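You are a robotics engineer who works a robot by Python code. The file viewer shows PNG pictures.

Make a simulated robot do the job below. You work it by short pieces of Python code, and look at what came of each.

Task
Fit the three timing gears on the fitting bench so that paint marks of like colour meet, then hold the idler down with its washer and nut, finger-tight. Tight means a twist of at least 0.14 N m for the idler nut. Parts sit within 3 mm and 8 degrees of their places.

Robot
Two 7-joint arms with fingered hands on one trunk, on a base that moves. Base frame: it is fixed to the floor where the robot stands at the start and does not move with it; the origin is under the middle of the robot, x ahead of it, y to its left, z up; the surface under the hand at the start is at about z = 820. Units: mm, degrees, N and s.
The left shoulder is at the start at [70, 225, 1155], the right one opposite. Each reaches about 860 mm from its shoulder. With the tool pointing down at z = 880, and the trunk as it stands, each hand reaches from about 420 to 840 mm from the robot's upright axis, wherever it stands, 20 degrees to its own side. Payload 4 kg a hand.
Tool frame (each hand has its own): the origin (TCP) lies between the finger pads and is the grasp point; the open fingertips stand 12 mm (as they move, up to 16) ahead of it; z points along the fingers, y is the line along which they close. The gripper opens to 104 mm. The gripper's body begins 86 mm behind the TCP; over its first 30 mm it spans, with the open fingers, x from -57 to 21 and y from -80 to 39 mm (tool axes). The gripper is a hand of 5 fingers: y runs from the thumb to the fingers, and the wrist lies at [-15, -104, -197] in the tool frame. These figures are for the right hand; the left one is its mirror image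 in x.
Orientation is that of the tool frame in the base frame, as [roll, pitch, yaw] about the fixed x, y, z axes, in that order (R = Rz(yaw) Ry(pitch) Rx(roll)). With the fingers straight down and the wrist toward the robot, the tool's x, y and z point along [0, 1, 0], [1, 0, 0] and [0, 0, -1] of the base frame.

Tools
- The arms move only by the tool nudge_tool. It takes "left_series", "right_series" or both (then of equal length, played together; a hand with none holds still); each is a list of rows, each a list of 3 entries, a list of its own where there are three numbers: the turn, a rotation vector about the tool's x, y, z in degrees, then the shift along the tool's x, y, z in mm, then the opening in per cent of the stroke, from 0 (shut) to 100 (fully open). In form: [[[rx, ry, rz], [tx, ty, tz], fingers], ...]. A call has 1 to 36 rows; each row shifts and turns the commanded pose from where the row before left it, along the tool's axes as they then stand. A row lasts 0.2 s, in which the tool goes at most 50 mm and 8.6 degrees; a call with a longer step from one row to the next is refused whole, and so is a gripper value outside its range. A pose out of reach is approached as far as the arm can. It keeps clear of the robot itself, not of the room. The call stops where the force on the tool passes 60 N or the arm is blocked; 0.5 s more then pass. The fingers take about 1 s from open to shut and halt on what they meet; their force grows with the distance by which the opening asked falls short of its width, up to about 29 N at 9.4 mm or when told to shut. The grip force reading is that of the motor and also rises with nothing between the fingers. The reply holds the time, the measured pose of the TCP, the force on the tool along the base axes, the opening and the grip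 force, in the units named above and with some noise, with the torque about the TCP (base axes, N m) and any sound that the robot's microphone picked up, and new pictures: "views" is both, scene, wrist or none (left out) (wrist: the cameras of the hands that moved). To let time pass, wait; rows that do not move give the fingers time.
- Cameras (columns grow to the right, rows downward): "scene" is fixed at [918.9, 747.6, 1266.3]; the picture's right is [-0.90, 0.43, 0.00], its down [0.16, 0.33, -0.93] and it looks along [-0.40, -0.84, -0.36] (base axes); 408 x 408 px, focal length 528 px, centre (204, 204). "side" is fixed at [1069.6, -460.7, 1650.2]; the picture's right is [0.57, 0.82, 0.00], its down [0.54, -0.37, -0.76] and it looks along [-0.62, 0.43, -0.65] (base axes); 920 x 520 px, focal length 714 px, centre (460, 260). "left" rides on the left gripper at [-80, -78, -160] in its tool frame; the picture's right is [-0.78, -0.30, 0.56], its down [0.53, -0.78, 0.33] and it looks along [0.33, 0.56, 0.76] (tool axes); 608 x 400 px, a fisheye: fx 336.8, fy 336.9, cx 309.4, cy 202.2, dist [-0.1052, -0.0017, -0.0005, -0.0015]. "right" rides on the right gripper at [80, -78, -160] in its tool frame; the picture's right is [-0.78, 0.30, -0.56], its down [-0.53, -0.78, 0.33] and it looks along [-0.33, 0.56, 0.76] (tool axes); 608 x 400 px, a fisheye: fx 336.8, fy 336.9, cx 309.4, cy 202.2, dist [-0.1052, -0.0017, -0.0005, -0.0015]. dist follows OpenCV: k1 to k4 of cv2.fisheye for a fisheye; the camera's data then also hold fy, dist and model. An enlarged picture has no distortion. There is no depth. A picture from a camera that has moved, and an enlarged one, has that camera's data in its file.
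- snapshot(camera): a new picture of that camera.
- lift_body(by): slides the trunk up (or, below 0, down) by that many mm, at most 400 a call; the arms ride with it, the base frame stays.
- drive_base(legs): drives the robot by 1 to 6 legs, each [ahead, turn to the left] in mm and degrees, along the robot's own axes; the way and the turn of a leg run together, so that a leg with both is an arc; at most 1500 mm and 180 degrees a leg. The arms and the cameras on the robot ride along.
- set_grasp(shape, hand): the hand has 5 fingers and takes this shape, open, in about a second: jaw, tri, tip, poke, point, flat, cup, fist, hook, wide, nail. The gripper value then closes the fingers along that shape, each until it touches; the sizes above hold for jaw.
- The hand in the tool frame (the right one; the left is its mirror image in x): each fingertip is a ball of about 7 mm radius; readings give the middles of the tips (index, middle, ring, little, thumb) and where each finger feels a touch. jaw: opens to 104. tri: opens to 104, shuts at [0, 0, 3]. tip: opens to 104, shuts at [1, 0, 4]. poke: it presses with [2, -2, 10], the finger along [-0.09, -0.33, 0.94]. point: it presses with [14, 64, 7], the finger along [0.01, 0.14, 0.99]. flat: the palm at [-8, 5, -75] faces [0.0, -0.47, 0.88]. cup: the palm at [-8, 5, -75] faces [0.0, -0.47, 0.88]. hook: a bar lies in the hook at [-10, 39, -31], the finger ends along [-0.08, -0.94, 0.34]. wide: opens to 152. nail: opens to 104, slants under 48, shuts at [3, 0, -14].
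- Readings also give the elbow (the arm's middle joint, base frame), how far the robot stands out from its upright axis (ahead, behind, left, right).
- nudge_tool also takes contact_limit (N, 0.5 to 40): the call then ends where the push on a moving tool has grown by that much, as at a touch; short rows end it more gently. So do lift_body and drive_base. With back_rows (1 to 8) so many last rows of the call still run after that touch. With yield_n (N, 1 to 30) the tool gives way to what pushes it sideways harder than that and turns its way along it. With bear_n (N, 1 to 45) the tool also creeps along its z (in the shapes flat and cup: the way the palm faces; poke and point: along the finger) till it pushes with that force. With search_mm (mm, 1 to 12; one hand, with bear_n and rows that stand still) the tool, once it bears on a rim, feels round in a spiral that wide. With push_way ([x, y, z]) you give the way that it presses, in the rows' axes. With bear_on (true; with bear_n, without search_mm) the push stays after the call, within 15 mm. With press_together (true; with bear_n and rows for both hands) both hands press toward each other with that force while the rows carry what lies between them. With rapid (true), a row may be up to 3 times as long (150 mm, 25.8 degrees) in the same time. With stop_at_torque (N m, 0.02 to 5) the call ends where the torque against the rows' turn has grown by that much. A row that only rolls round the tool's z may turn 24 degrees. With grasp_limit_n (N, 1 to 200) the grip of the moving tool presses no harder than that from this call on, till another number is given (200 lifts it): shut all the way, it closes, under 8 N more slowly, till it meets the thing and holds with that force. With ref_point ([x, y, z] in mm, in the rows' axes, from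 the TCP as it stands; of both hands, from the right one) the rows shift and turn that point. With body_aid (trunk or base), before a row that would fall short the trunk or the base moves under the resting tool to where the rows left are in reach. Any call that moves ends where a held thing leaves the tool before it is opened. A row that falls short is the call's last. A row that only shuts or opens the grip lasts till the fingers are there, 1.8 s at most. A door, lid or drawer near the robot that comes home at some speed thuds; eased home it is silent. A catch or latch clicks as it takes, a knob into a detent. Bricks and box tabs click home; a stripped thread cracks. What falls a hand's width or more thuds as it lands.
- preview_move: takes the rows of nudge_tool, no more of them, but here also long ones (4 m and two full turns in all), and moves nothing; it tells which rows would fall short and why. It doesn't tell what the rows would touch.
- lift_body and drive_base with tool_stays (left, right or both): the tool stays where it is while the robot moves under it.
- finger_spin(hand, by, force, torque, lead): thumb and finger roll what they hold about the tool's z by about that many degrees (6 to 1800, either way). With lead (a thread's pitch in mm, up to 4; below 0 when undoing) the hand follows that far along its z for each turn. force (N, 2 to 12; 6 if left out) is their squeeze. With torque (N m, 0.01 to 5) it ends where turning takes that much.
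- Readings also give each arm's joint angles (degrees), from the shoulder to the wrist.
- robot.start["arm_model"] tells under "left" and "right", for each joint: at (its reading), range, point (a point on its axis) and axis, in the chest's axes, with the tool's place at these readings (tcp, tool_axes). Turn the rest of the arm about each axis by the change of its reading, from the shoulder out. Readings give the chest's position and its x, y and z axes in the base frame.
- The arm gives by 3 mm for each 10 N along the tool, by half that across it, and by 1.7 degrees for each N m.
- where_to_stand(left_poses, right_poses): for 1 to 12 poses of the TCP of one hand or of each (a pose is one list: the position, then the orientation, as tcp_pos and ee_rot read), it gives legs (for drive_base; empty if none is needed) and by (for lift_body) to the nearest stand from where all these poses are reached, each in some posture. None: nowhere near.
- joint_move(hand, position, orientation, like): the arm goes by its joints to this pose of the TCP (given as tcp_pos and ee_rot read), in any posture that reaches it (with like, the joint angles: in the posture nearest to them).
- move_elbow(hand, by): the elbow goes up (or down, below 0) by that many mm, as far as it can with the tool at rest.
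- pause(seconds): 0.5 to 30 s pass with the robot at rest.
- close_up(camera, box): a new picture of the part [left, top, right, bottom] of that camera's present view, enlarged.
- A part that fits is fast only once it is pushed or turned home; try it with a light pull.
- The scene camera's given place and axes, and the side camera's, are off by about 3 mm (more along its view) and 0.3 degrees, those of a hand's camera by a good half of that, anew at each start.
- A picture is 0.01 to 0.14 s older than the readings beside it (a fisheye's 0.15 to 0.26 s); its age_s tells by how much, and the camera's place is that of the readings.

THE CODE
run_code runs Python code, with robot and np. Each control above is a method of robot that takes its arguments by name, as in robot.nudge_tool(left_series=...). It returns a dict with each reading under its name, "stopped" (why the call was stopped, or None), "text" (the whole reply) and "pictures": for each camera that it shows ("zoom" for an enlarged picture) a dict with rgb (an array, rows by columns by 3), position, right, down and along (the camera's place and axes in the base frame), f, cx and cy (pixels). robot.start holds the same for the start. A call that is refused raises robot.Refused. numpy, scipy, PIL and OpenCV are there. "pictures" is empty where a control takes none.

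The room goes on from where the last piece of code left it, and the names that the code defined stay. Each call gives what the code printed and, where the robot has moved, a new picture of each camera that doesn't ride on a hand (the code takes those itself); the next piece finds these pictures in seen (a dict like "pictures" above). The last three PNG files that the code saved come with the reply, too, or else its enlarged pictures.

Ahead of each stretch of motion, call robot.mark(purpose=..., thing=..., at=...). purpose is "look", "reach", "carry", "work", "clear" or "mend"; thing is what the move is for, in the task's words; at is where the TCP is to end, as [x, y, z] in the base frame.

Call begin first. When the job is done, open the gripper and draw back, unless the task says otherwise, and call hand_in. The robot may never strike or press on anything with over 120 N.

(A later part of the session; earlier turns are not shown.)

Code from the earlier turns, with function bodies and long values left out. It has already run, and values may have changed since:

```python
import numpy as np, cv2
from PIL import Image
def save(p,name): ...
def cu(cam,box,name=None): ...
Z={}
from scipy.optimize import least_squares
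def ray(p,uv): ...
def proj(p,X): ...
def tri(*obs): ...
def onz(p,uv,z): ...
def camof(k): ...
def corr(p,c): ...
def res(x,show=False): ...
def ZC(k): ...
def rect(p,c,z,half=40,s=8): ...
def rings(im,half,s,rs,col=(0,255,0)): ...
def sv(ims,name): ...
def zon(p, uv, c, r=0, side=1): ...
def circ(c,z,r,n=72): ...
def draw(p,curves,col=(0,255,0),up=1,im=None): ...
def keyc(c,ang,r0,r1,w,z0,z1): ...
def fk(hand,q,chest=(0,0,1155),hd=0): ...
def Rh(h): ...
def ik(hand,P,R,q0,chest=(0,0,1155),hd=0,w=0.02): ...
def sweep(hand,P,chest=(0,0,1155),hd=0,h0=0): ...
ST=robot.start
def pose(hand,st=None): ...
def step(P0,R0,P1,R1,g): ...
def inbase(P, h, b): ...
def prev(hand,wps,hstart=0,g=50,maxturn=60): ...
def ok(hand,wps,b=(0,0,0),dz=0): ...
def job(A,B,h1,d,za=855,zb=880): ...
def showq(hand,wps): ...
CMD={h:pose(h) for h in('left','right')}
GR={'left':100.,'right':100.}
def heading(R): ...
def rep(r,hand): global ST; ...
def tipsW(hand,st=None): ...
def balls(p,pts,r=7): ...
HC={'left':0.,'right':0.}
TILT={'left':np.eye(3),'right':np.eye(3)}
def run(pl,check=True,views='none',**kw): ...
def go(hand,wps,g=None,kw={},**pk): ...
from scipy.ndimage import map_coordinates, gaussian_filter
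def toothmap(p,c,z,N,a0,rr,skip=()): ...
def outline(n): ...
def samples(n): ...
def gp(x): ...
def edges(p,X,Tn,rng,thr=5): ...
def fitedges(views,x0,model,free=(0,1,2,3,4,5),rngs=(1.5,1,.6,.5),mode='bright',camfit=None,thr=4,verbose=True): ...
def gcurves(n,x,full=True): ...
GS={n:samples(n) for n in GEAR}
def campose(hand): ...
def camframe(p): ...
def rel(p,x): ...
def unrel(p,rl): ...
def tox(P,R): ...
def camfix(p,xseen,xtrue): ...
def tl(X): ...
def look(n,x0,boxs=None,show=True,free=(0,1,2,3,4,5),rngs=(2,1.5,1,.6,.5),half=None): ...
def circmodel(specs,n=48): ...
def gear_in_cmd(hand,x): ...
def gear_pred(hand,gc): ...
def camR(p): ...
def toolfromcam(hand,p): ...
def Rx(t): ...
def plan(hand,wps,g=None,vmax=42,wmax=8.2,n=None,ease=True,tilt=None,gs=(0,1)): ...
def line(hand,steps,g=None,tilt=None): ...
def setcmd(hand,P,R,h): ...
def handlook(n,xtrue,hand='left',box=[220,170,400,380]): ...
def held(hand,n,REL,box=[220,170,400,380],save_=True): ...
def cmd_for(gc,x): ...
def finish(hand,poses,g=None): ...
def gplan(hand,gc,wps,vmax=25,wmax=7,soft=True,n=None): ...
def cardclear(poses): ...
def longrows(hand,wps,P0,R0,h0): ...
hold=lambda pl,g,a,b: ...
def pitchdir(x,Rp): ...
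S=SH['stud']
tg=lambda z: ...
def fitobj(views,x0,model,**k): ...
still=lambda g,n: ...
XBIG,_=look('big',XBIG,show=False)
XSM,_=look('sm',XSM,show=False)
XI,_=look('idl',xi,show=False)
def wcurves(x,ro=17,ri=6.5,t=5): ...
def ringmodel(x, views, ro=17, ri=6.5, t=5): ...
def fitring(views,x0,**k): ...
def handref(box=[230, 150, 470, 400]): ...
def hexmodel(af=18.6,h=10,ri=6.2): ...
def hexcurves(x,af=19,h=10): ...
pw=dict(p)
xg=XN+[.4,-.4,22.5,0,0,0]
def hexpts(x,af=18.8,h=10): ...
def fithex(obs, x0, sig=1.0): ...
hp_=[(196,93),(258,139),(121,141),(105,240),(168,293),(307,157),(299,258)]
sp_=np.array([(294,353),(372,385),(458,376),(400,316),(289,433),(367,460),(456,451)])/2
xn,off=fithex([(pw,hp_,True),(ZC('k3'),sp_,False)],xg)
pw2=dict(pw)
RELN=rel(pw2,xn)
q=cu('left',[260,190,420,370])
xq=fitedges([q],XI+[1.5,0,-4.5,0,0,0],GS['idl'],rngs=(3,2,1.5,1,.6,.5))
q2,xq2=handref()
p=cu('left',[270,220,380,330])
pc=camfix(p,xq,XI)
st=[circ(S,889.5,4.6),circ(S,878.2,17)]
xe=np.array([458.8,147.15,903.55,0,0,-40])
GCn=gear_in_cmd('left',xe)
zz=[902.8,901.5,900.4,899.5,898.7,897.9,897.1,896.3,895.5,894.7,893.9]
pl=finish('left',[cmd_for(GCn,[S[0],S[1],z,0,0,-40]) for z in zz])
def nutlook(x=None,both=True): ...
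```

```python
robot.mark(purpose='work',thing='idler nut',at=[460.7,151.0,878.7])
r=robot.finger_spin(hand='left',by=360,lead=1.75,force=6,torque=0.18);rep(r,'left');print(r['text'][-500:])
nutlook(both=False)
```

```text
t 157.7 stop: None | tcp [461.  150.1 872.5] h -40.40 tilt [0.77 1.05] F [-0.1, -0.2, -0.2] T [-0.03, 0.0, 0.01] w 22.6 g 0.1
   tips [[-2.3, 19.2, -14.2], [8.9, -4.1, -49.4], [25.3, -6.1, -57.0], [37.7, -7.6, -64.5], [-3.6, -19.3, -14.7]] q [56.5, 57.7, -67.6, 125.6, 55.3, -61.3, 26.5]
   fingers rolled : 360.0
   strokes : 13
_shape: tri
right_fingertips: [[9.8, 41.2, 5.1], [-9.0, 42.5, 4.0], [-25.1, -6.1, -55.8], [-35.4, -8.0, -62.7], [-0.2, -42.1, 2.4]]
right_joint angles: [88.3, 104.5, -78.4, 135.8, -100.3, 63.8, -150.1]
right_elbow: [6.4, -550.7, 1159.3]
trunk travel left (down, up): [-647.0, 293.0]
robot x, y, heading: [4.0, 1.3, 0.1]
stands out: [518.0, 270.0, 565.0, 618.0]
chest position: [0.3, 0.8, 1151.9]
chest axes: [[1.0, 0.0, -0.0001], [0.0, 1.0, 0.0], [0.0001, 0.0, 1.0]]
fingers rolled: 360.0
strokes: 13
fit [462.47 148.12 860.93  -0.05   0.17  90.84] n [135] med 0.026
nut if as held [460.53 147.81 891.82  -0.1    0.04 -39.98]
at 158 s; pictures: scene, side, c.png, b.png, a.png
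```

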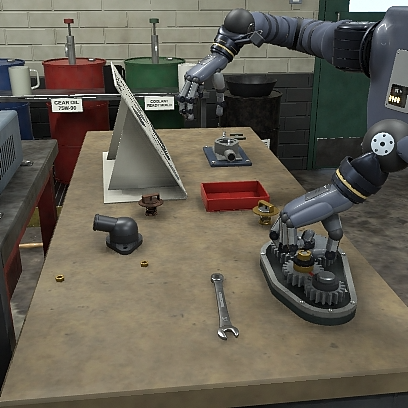

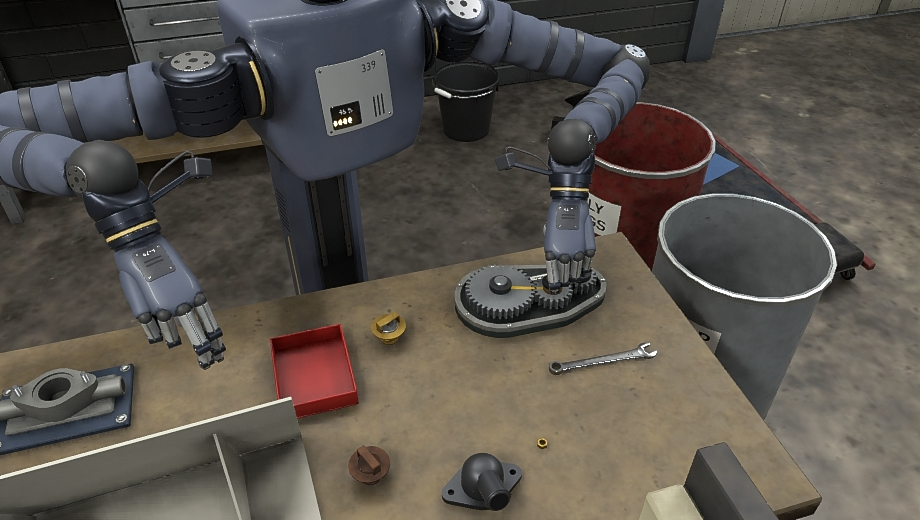

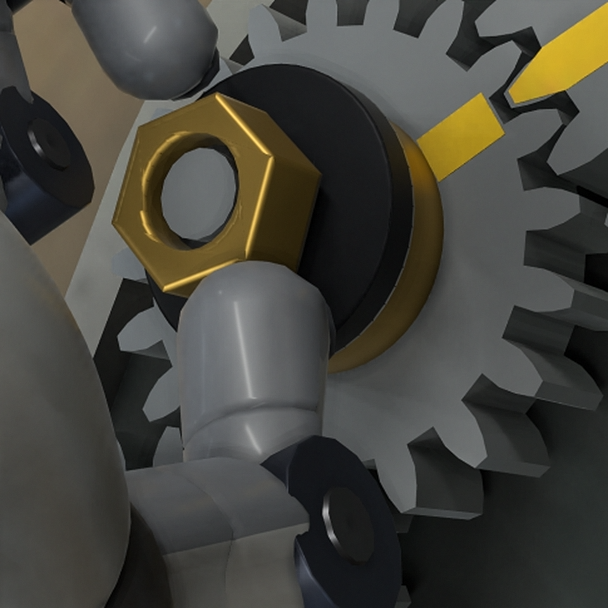

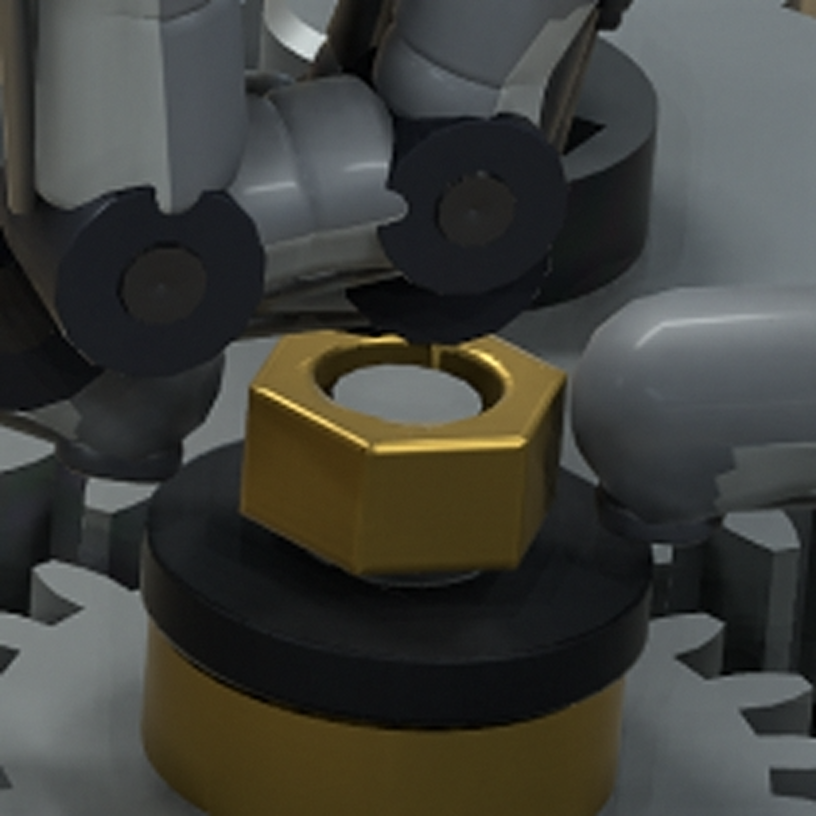

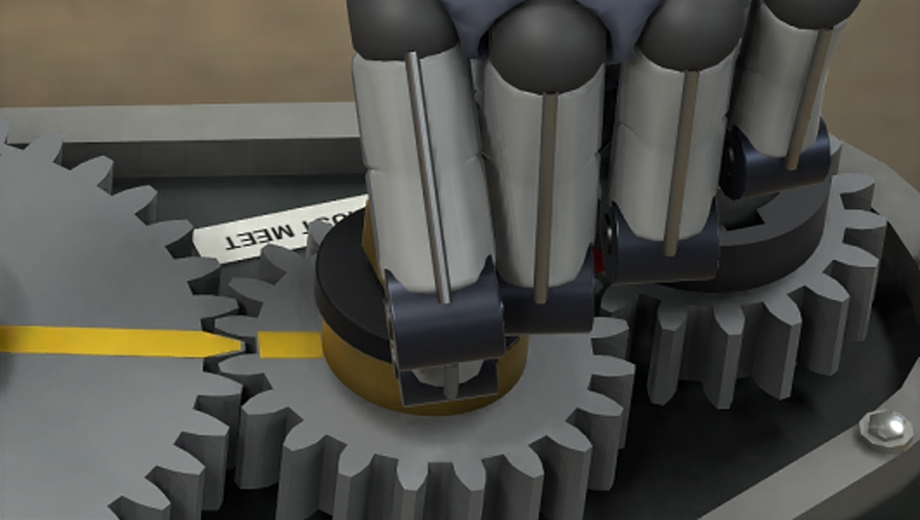

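```python
hp_=[(217,93),(272,156),(247,259),(165,290),(111,224),(138,127),(322,175)]
sp_=np.array([(252,385),(372,447),(527,443),(566,375),(241,510),(358,573),(516,568)])/2
xn,off=fithex([(Z['pc'],hp_,True),(ZC('k3'),sp_,False)],np.array([460,147.3,891.5,0,0,-50.]),sig=.5)
left=(xn[2]-888.2)/1.75*360;print('turn left',left)
robot.mark(purpose='work',thing='idler nut',at=[460.7,151.0,875.4])
r=robot.finger_spin(hand='left',by=840,lead=1.6,force=8,torque=0.22);rep(r,'left');print(r['text'][-300:])
nutlook(both=False)
```

```text
hex [459.78 147.42 891.06  -0.57  -0.52 -49.99  -0.17  -0.05   0.06] rms 0.15 [array([ 5,  4,  3,  2,  1,  0, 10]), array([0, 1, 2, 3, 6, 7, 8])]
turn left 587.4930947080949
t 213.1 stop: None | tcp [461.7 149.2 869.7] h -40.40 tilt [0.77 1.05] F [-0.1, -0.2, 0.3] T [0.01, 0.0, 0.01] w 23.2 g 0.1
   tips [[-2.7, 18.8, -12.4], [8.3, -2.7, -48.7], [24.5, -7.6, -56.9], [35.9, -7.1, -63.5], [-3.6, -19.3, -14.7]] q [56.0, 57.7, -67.8, 125.3, 54.8, -60.9, 26.4]
   left_mean force : [0.39, 0.1, -0.06]
   right_mean force : [0.03, -0.05, 0.0]
   fingers rolled : 839.0
   strokes : 27
_elbow: [6.4, -550.7, 1159.3]
trunk travel left (down, up): [-647.0, 293.0]
robot x, y, heading: [4.0, 1.3, 0.1]
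stands out: [518.0, 270.0, 565.0, 618.0]
chest position: [0.3, 0.8, 1151.9]
chest axes: [[1.0, -0.0001, -0.0001], [0.0001, 1.0, 0.0], [0.0001, 0.0, 1.0]]
fingers rolled: 839.0
strokes: 27
fit [462.37 147.45 859.42  -0.11   0.15  90.63] n [142] med 0.027
nut if as held [460.58 148.   888.41  -0.05   0.07 -39.93]
at 213 s; pictures: scene, side, c.png, b.png, a.png
```

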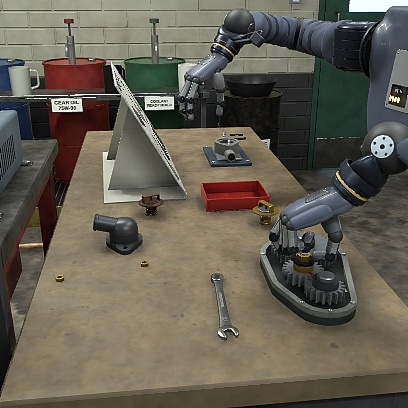

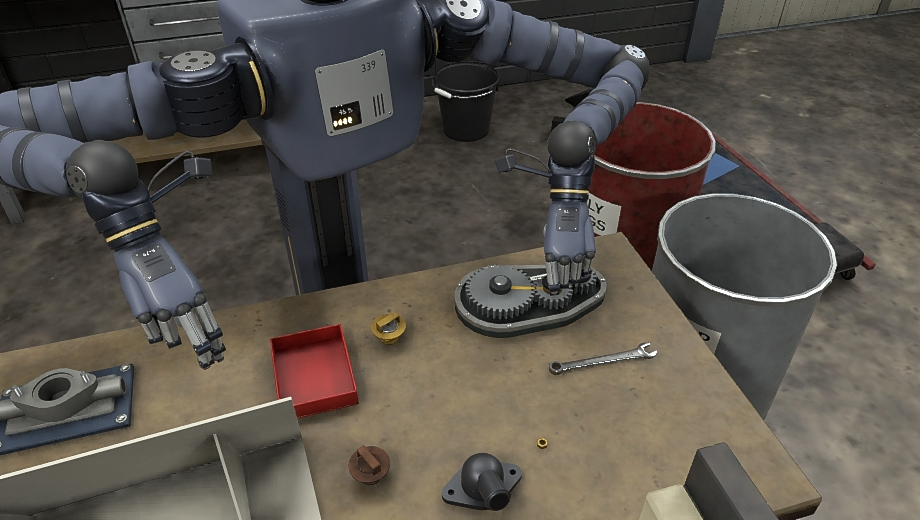

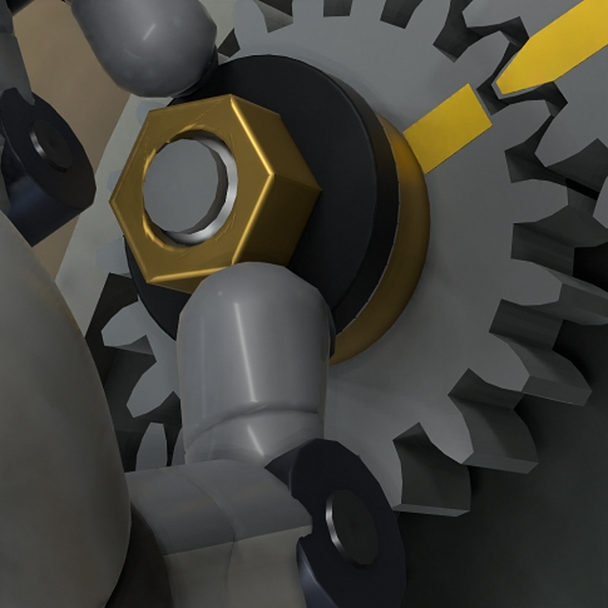

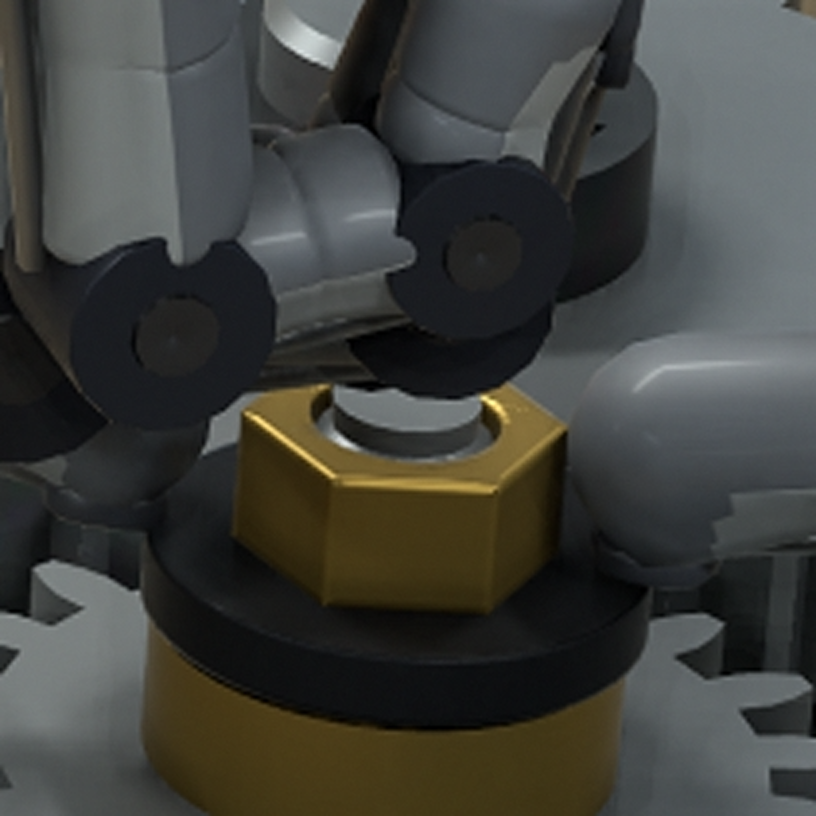

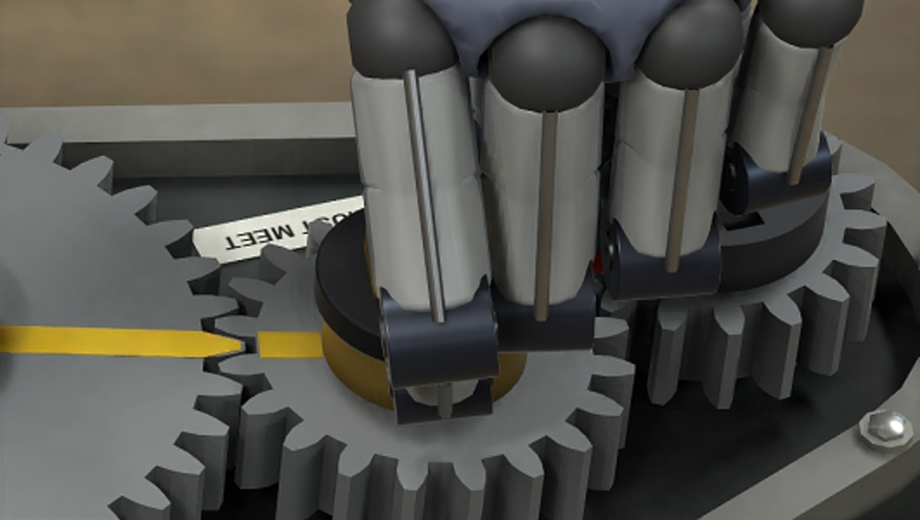

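```python
hp_=[(231,95),(272,174),(232,267),(151,281),(110,201),(151,110),(321,190),(280,115)]
sp_=np.array([(243,410),(333,480),(497,488),(567,432),(233,532),(324,603),(489,612),(557,552)])/2
xn,off=fithex([(Z['pc'],hp_,True),(ZC('k3'),sp_,False)],np.array([460,147.3,888.5,0,0,-60.]),sig=.5)
k3=ZC('k3');k2=ZC('k2')
xwf=fitedges([k3,k2],[460,147.2,878.3,0,0,0],circmodel([(17,0,-30,130),(17,-5,-20,120),(17,-5,200,300),(17,0,200,280)]),free=(0,1,2),rngs=(.6,.4,.3),mode='any',thr=2)
print('gap',xn[2]-10-xwf[2])
Image.fromarray(draw(k3,hexcurves(xn)+wcurves(xwf),up=2)).save('b.png')
print({k:v for k,v in ST.items() if k not in('pictures','text') and 'right' not in k})
```

```text
hex [459.79 147.24 888.19  -1.03   0.65 -61.52  -0.31  -0.16   0.36] rms 0.212 [array([ 5,  4,  3,  2,  1,  0, 10, 11]), array([0, 1, 2, 3, 6, 7, 8, 9])]
fit [459.33 147.3  878.38   0.     0.     0.  ] n [123, 131] med 0.057
gap -0.1851564154052312
{'stopped': None, 'clock': 213.1, 'left_tcp_pos': [461.7, 149.2, 869.7], 'left_ee_rot': [-179.9, -1.3, 49.6], 'left_contact_force': [-0.1, -0.2, 0.3], 'left_mean force': [0.39, 0.1, -0.06], 'left_ft_torque': [0.01, 0.0, 0.01], 'left_width': 23.2, 'left_gripper_force': 0.1, 'left_shape': 'nail', 'left_fingertips': [[-2.7, 18.8, -12.4], [8.3, -2.7, -48.7], [24.5, -7.6, -56.9], [35.9, -7.1, -63.5], [-3.6, -19.3, -14.7]], 'left_joint angles': [56.0, 57.7, -67.8, 125.3, 54.8, -60.9, 26.4], 'left_elbow': [233.3, 494.2, 1051.7], 'trunk travel left (down, up)': [-647.0, 293.0], 'robot x, y, heading': [4.0, 1.3, 0.1], 'stands out': [518.0, 270.0, 565.0, 618.0], 'chest position': [0.3, 0.8, 1151.9], 'chest axes': [[1.0, -0.0001, -0.0001], [0.0001, 1.0, 0.0], [0.0001, 0.0, 1.0]], 'fingers rolled': 839.0, 'strokes': 27}
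at 213 s; pictures: b.png
```

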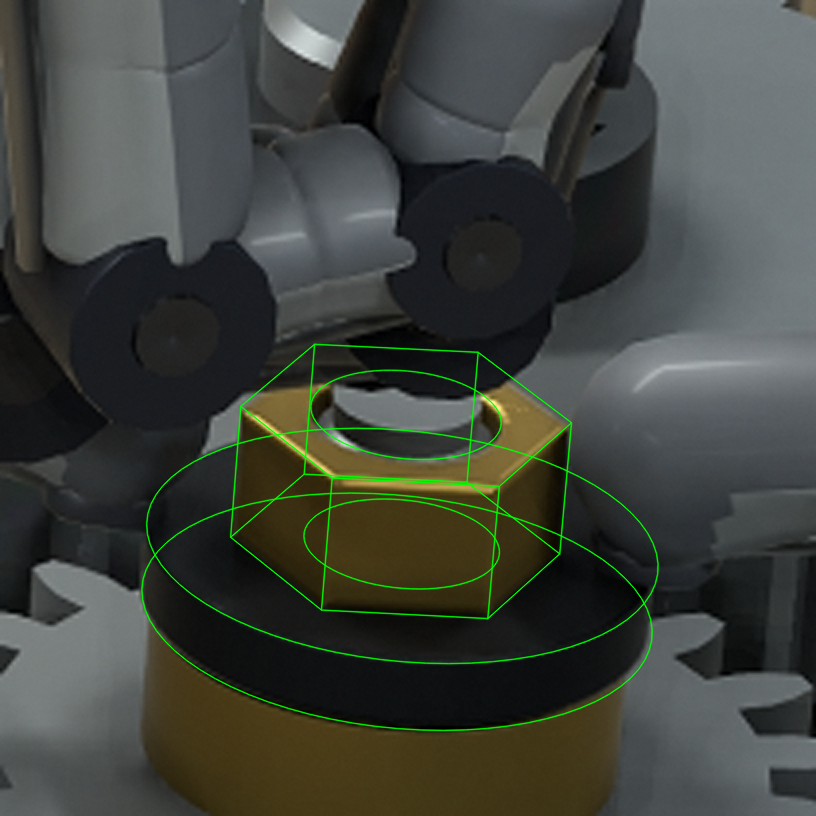

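```python
P,R=cmd_for(GCn,[460.58,148.0,888.41,0,0,-39.93]);setcmd('left',P,R,heading(R));GR['left']=22.
NC=[459.9,147.25,888.45]
pl=finish('left',[cmd_for(GCn,[*NC,0,0,a]) for a in(-46,-53,-58,-58,-58)])
for rw,g in zip(pl['rows'],(22,22,22,0,0)): rw[2]=g
pl['g']=0
robot.mark(purpose='work',thing='idler nut',at=pl['end'][0].tolist())
r=run({'left':pl},grasp_limit_n=20)
nutlook(both=False)
```

```text
t 215.6 stop: None | tcp [463.3 149.9 870.1] h -58.20 tilt [1.31 0.93] F [3.8, 2.2, 1.3] T [-0.05, -0.02, 0.13] w 12.8 g 20.1
   tips [[-8.3, 13.0, -12.9], [7.6, -3.0, -54.5], [24.8, -7.3, -62.4], [35.7, -7.8, -67.9], [-4.4, -15.8, -15.3]] q [58.3, 58.2, -68.5, 119.7, 71.6, -55.8, -0.3]
   left_mean force : [1.12, 0.64, 0.91]
   left_touch : [[-9.5, 8.6, -8.3], None, None, None, [-4.5, -11.4, -11.5]]
   right_mean force : [-0.22, 0.05, -0.14]
   left joints allow a turn about the tool's z of : [190.0, -150.0]
   cmd [461.77 150.56 875.03] -58.573201487032094
fit [461.32 148.52 860.02  -0.03   0.24  90.88] n [130] med 0.024
nut if as held [461.8  147.77 888.49   0.1   -0.12 -57.83]
at 216 s; pictures: scene, side, c.png, b.png, a.png
```

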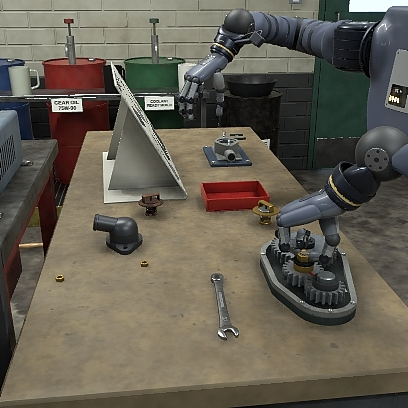

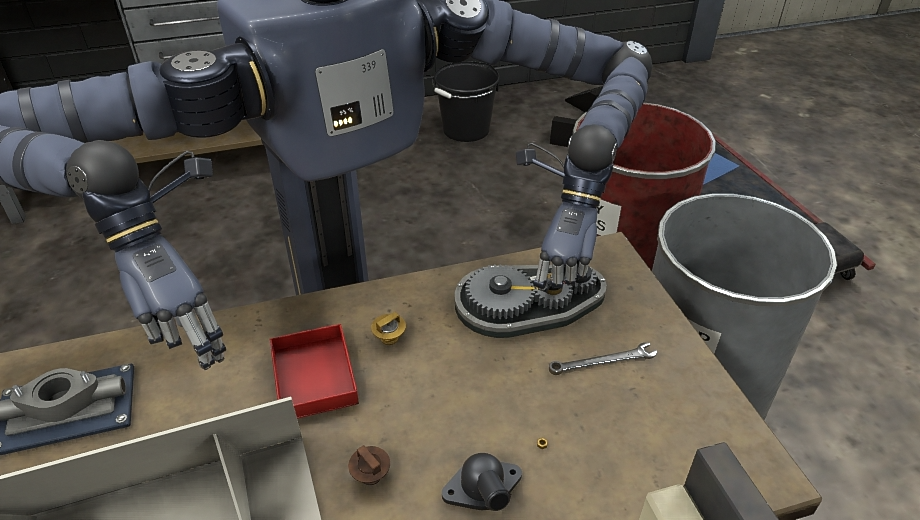

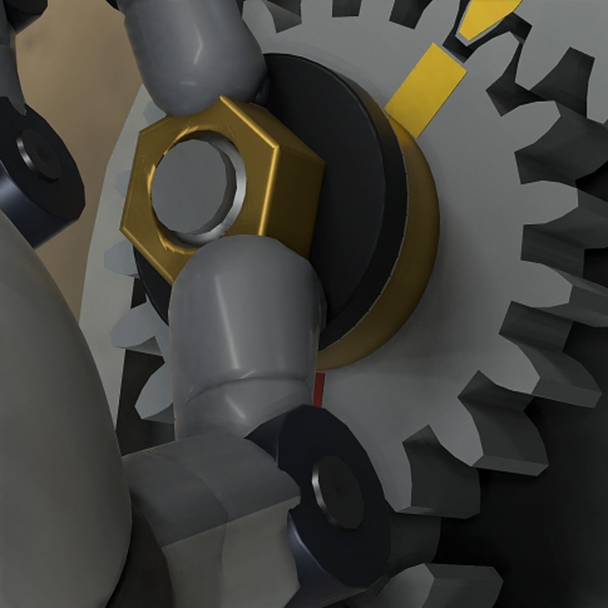

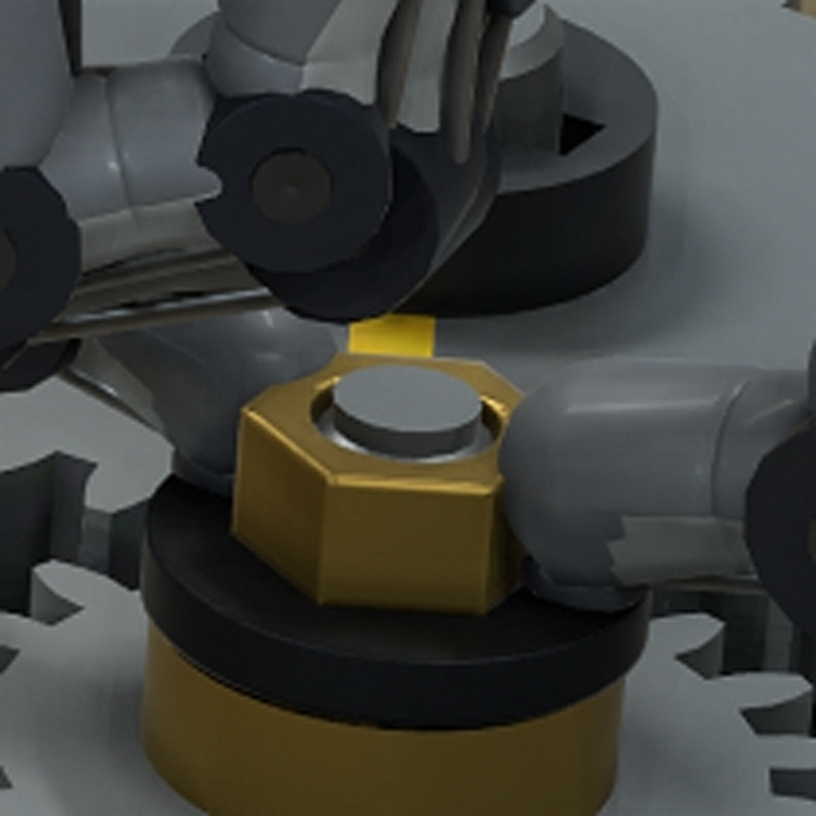

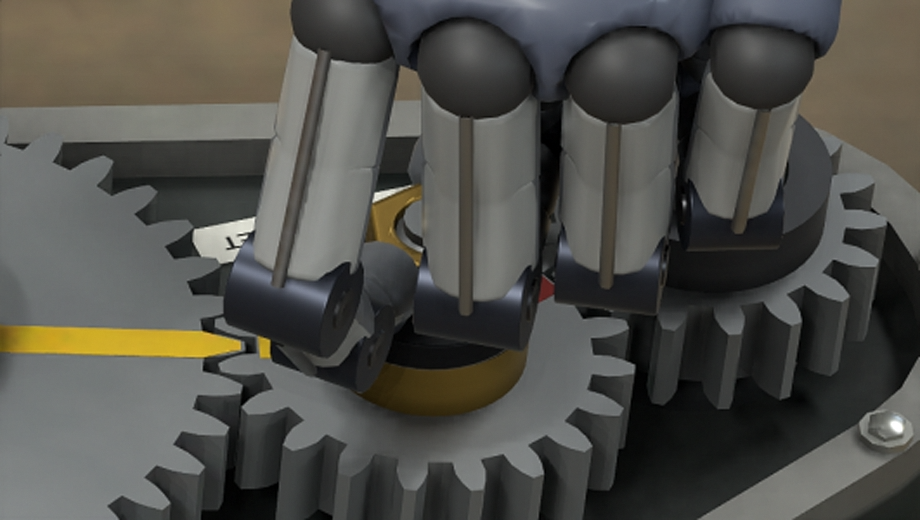

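```python
pl=finish('left',[cmd_for(GCn,[*NC,0,0,a]) for a in np.arange(-60,-85,-2.)])
robot.mark(purpose='work',thing='idler nut',at=pl['end'][0].tolist())
r=run({'left':pl},stop_at_torque=0.1)
nutlook(both=False)
```

```text
t 219.0 stop: None | tcp [464.3 147.9 871.3] h -83.99 tilt [1.47 0.36] F [2.6, -1.8, 2.6] T [0.03, 0.01, 0.2] w 12.3 g 20.4
   tips [[-3.5, 12.7, -12.8], [8.1, -2.1, -58.3], [25.0, -3.5, -65.6], [36.4, -6.1, -70.4], [-8.0, -15.3, -15.8]] q [60.0, 54.4, -67.4, 109.7, 93.5, -62.0, -37.7]
   left_touch : [[-5.2, 9.0, -8.6], None, None, None, [-3.9, -10.4, -8.8]]
   left joints allow a turn about the tool's z of : [160.0, -170.0]
   cmd [463.03 149.41 875.03] -84.5732014870321
fit [461.87 147.23 859.82   0.05   0.17  89.65] n [129] med 0.022
nut if as held [462.13 146.93 888.94   0.05  -0.11 -82.46]
at 219 s; pictures: scene, side, c.png, b.png, a.png
```

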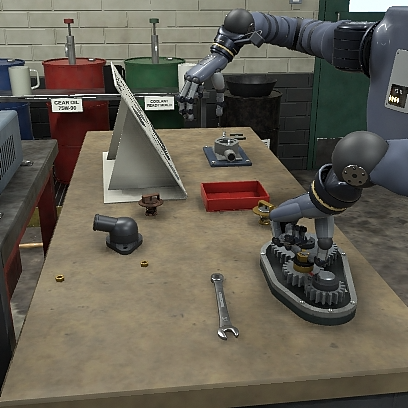

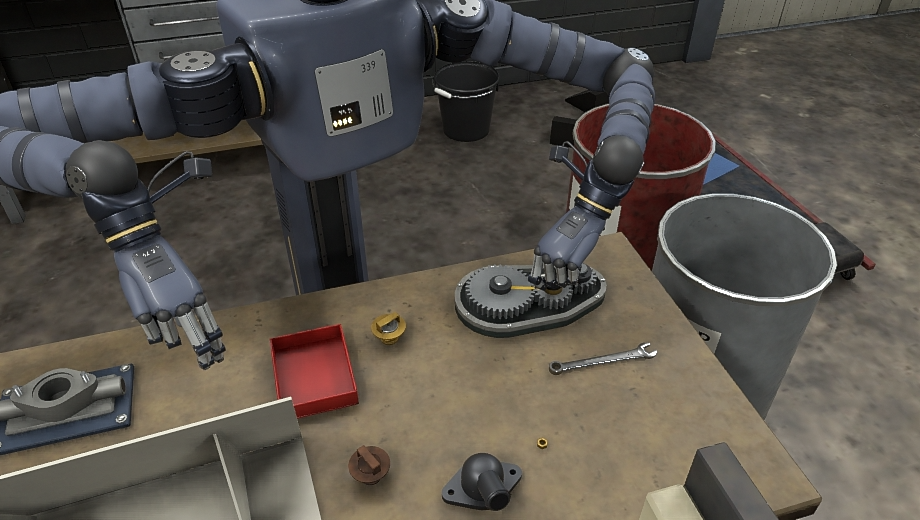

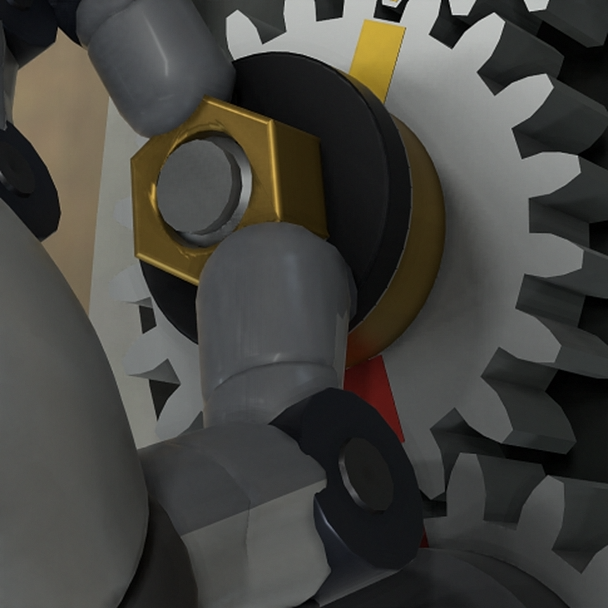

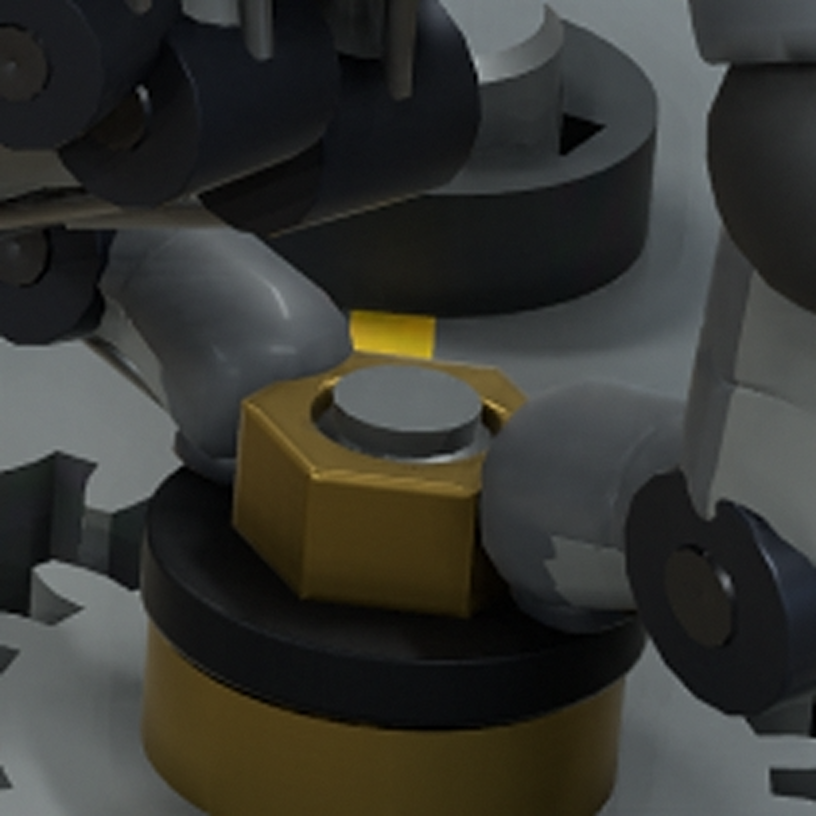

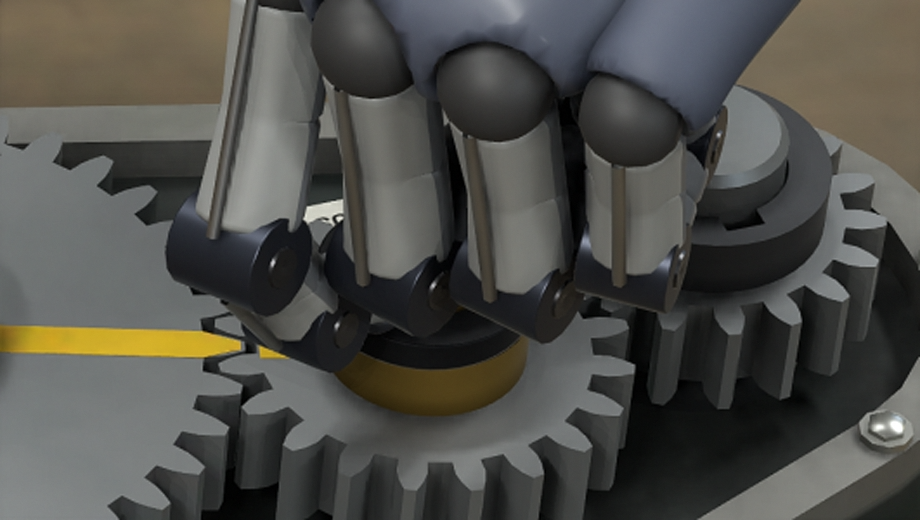

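```python
NC2=[459.2,147.5,888.9]
pl=finish('left',[cmd_for(GCn,[*(np.array(NC)+(np.array(NC2)-NC)*min(1,(i+1)/3)),0,0,a]) for i,a in enumerate((-84.5,-85.5,-87,-88.5,-90,-91.5,-93,-94.5,-96))])
robot.mark(purpose='work',thing='idler nut',at=pl['end'][0].tolist())
r=run({'left':pl},stop_at_torque=0.09,grasp_limit_n=29)
nutlook(both=False)
```

```text
t 220.7 stop: stopped in row 5 (left hand): the torque grew by the amount asked; the commanded pose is now the measured one | tcp [464.1 147.7 871.3] h -88.69 tilt [1.79 0.24] F [-0.9, 0.4, 0.8] T [0.06, -0.05, 0.3] w 12.0 g 29.0
   tips [[-3.5, 12.7, -12.8], [8.1, -2.1, -58.3], [25.0, -3.5, -65.6], [36.4, -6.1, -70.4], [-5.6, -15.7, -14.8]] q [60.3, 53.2, -67.1, 107.8, 96.0, -64.5, -43.4]
   left_touch : [[-6.3, 8.9, -8.4], None, None, None, [-2.9, -10.5, -8.4]]
   left joints allow a turn about the tool's z of : [150.0, -180.0]
   stopped in row 5 (left hand) : the torque grew by the amount asked; the commanded pose is now the measured one
   cmd [462.71 148.96 875.48] -96.5732014870321
fit [460.68 146.74 859.76   0.05   0.16  90.72] n [144] med 0.022
nut if as held [461.98 146.69 888.9    0.14  -0.26 -88.37]
at 221 s; pictures: scene, side, c.png, b.png, a.png
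```

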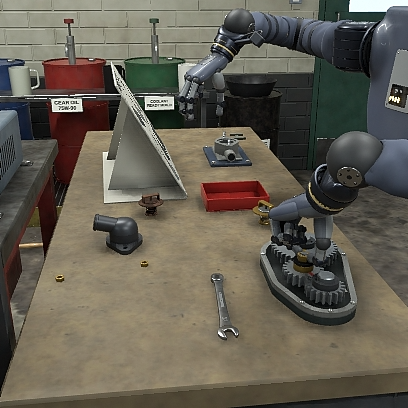

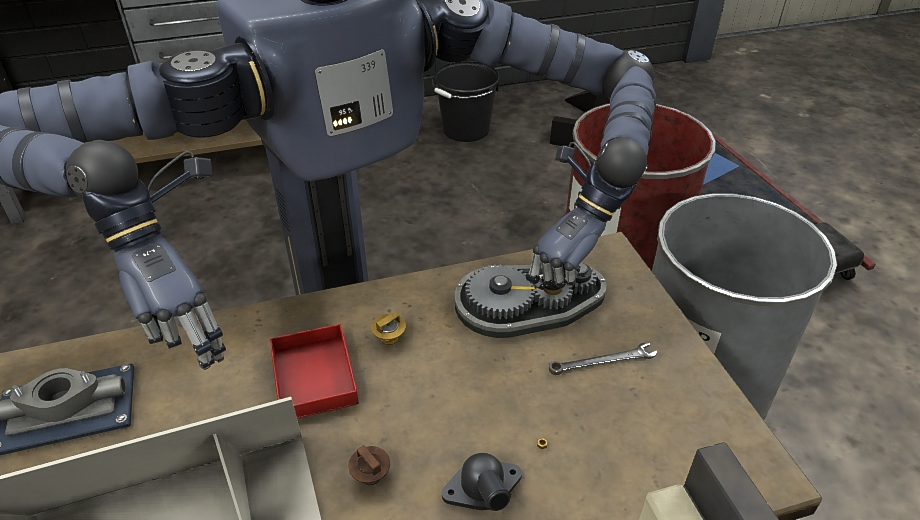

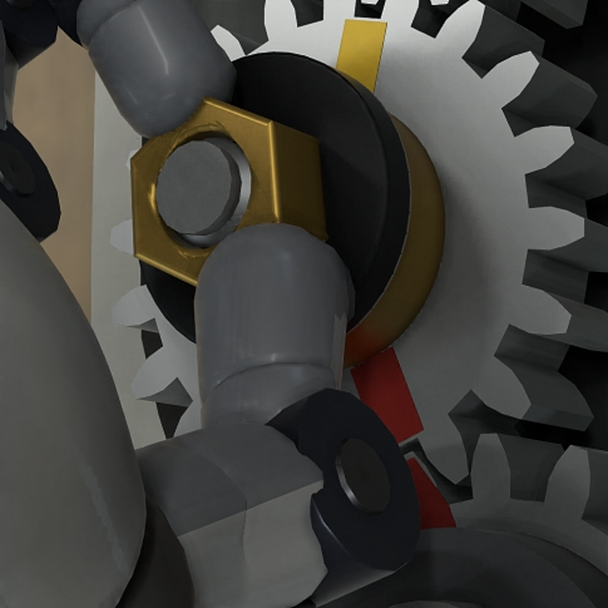

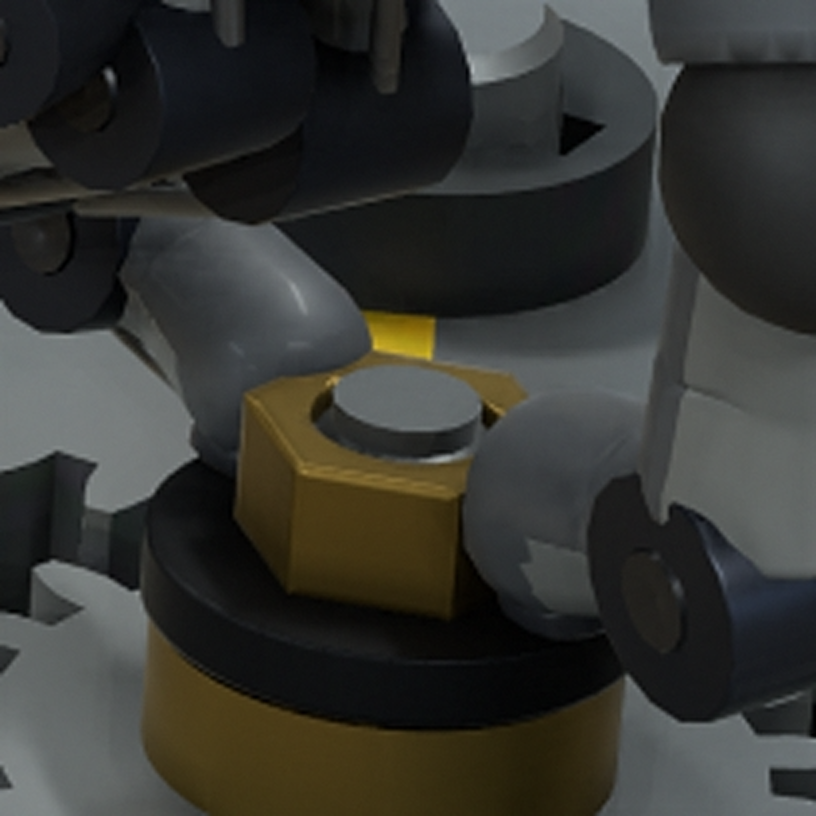

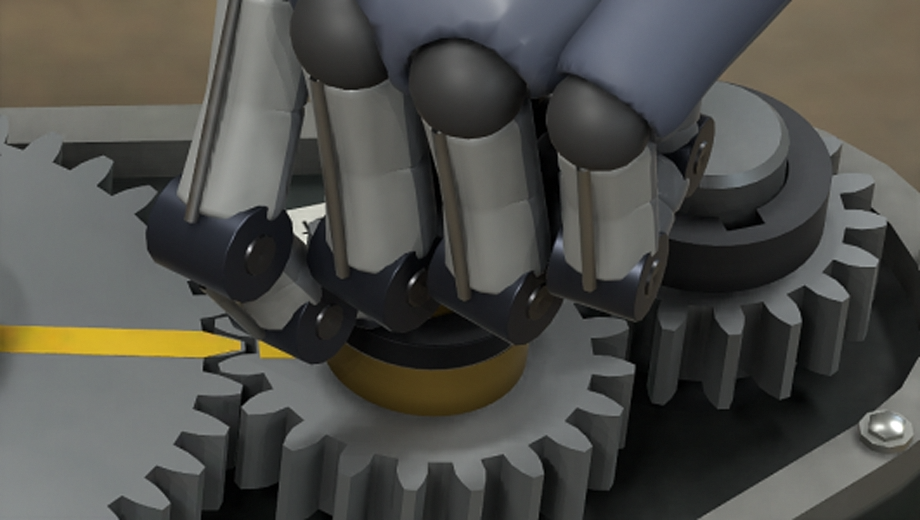

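```python
R=pose('left')[1];setcmd('left',[463.5,149.5,875.5],R,heading(R));c0=CMD['left'][0]
robot.mark(purpose='clear',thing='idler nut',at=[430,300,1010])
pl=finish('left',[(c0+[0,0,dz],R) for dz in(0,0,1,8,22)])
for rw,g in zip(pl['rows'],(22,33,36,36,36)): rw[2]=g
pl['g']=36
sv_=(CMD['left'],HC['left'],TILT['left'],GR['left'])
CMD['left'],HC['left'],TILT['left'],GR['left']=pl['end'],pl['h'],pl['tilt'],36
p2=plan('left',[([460,170,955],-84),([430,300,1010],-65)],g=100,tilt=np.eye(3),vmax=38,gs=(.25,.9),ease=True)
CMD['left'],HC['left'],TILT['left'],GR['left']=sv_
p2['rows']=pl['rows']+p2['rows']
r=run({'left':p2},grasp_limit_n=200)
for n,x0 in(('big',XBIG),('sm',XSM),('idl',XI)): look(n,x0,show=False)
Z['f1']=cu('side',[455,245,615,340],'a.png');Z['f2']=cu('scene',[280,235,335,290]);Image.fromarray(draw(Z['f2'],[],up=2)).save('b.png');Z['f3']=cu('side',[520,262,600,307],'c.png')
```

```text
t 224.6 stop: None | tcp [ 430.2  298.3 1004.1] h -65.40 tilt [-0.01 -0.22] F [0.1, 0.7, 0.4] T [0.01, 0.02, 0.03] w 97.3 g 0.1
   tips [[0.5, 59.1, 1.8], [7.9, -2.4, -47.1], [24.4, -7.4, -56.3], [35.7, -8.3, -61.7], [0.1, -58.8, 1.1]] q [64.8, 81.2, -53.4, 115.1, 111.7, -70.8, -33.7]
   left joints allow a turn about the tool's z of : [160.0, -180.0]
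   cmd [ 430.  300. 1010.] -65.0
fit [409.96  79.81 863.19  -0.05   0.04  52.62] n [326, 324] med 0.04
fit [460.64 204.39 863.08  -0.04   0.05 -91.11] n [134, 128] med 0.037
fit [460.23 147.68 863.09  -0.07   0.03  90.77] n [167, 134] med 0.035
at 226 s; pictures: scene, side, a.png, b.png, c.png
```

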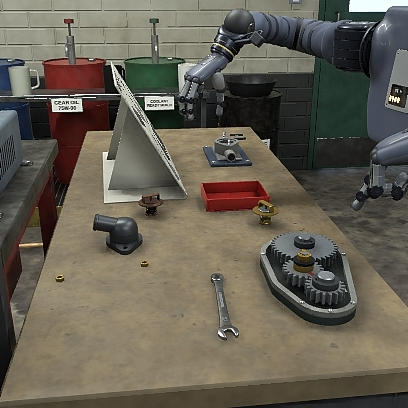

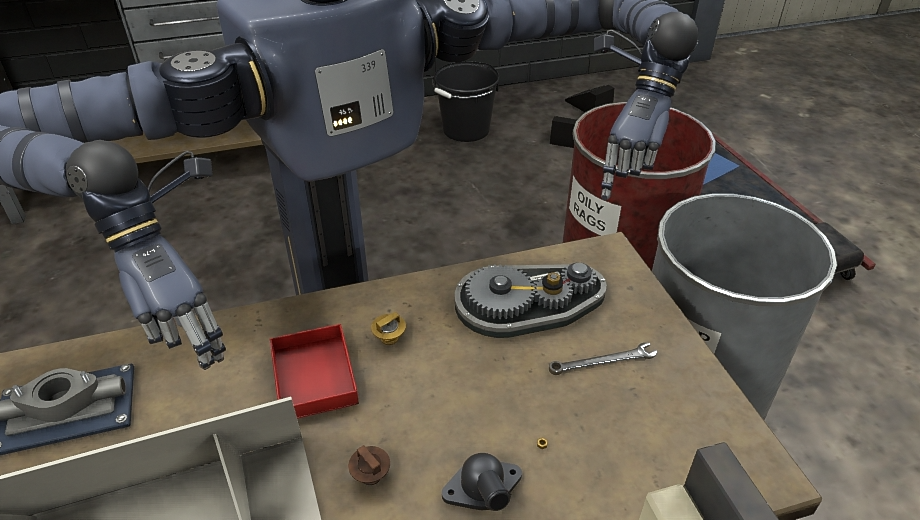

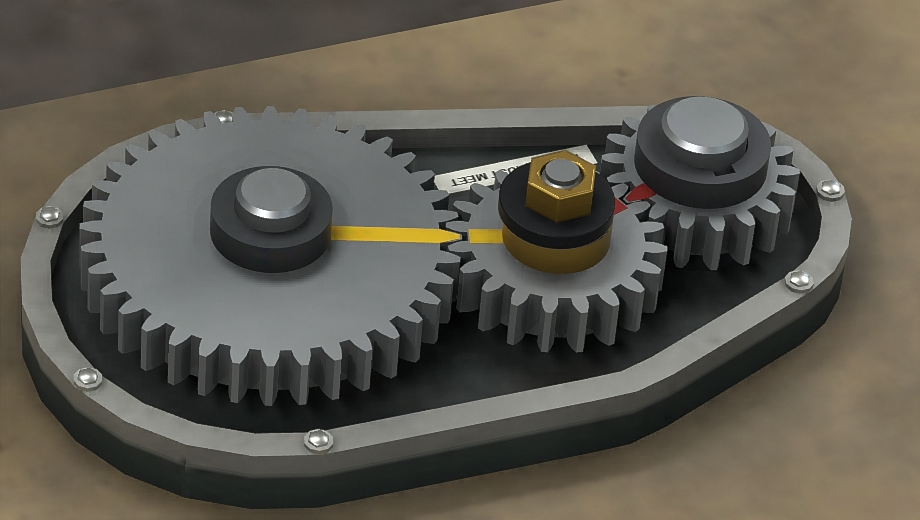

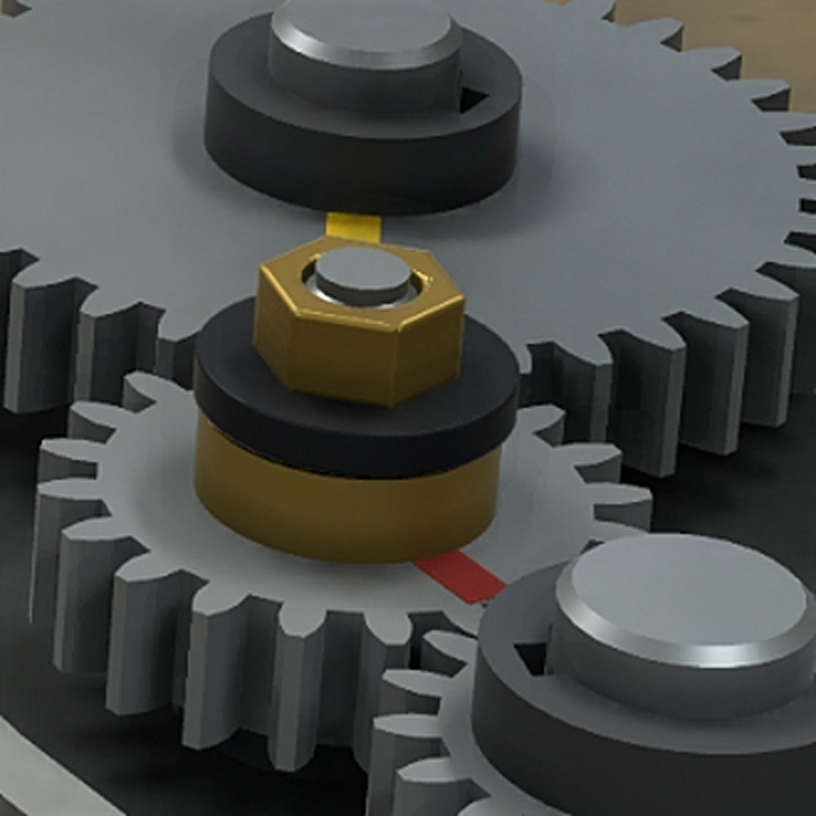

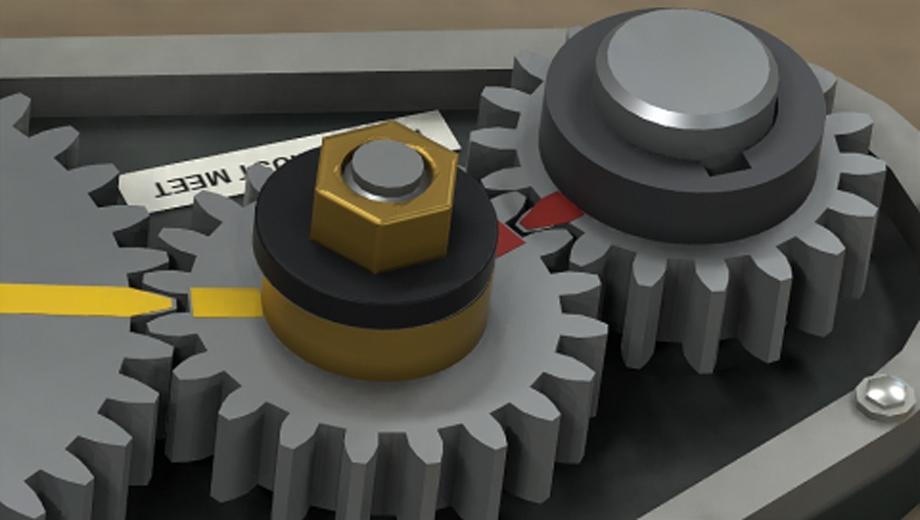

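```python
p=cu('scene',[287,236,322,271]);Image.fromarray(np.hstack([draw(Z['k3'],[],up=1),draw(p,[],up=1)])).save('b.png')
a=np.asarray(robot.start['pictures']['side']['rgb']).astype(float);b=np.asarray(robot.snapshot(camera='side')['pictures']['side']['rgb']).astype(float)
Image.fromarray(np.clip(np.abs(gaussian_filter(a-b,(1,1,0)))*4,0,255).astype(np.uint8)).save('a.png')
```

```text
at 229 s; pictures: b.png, a.png
```

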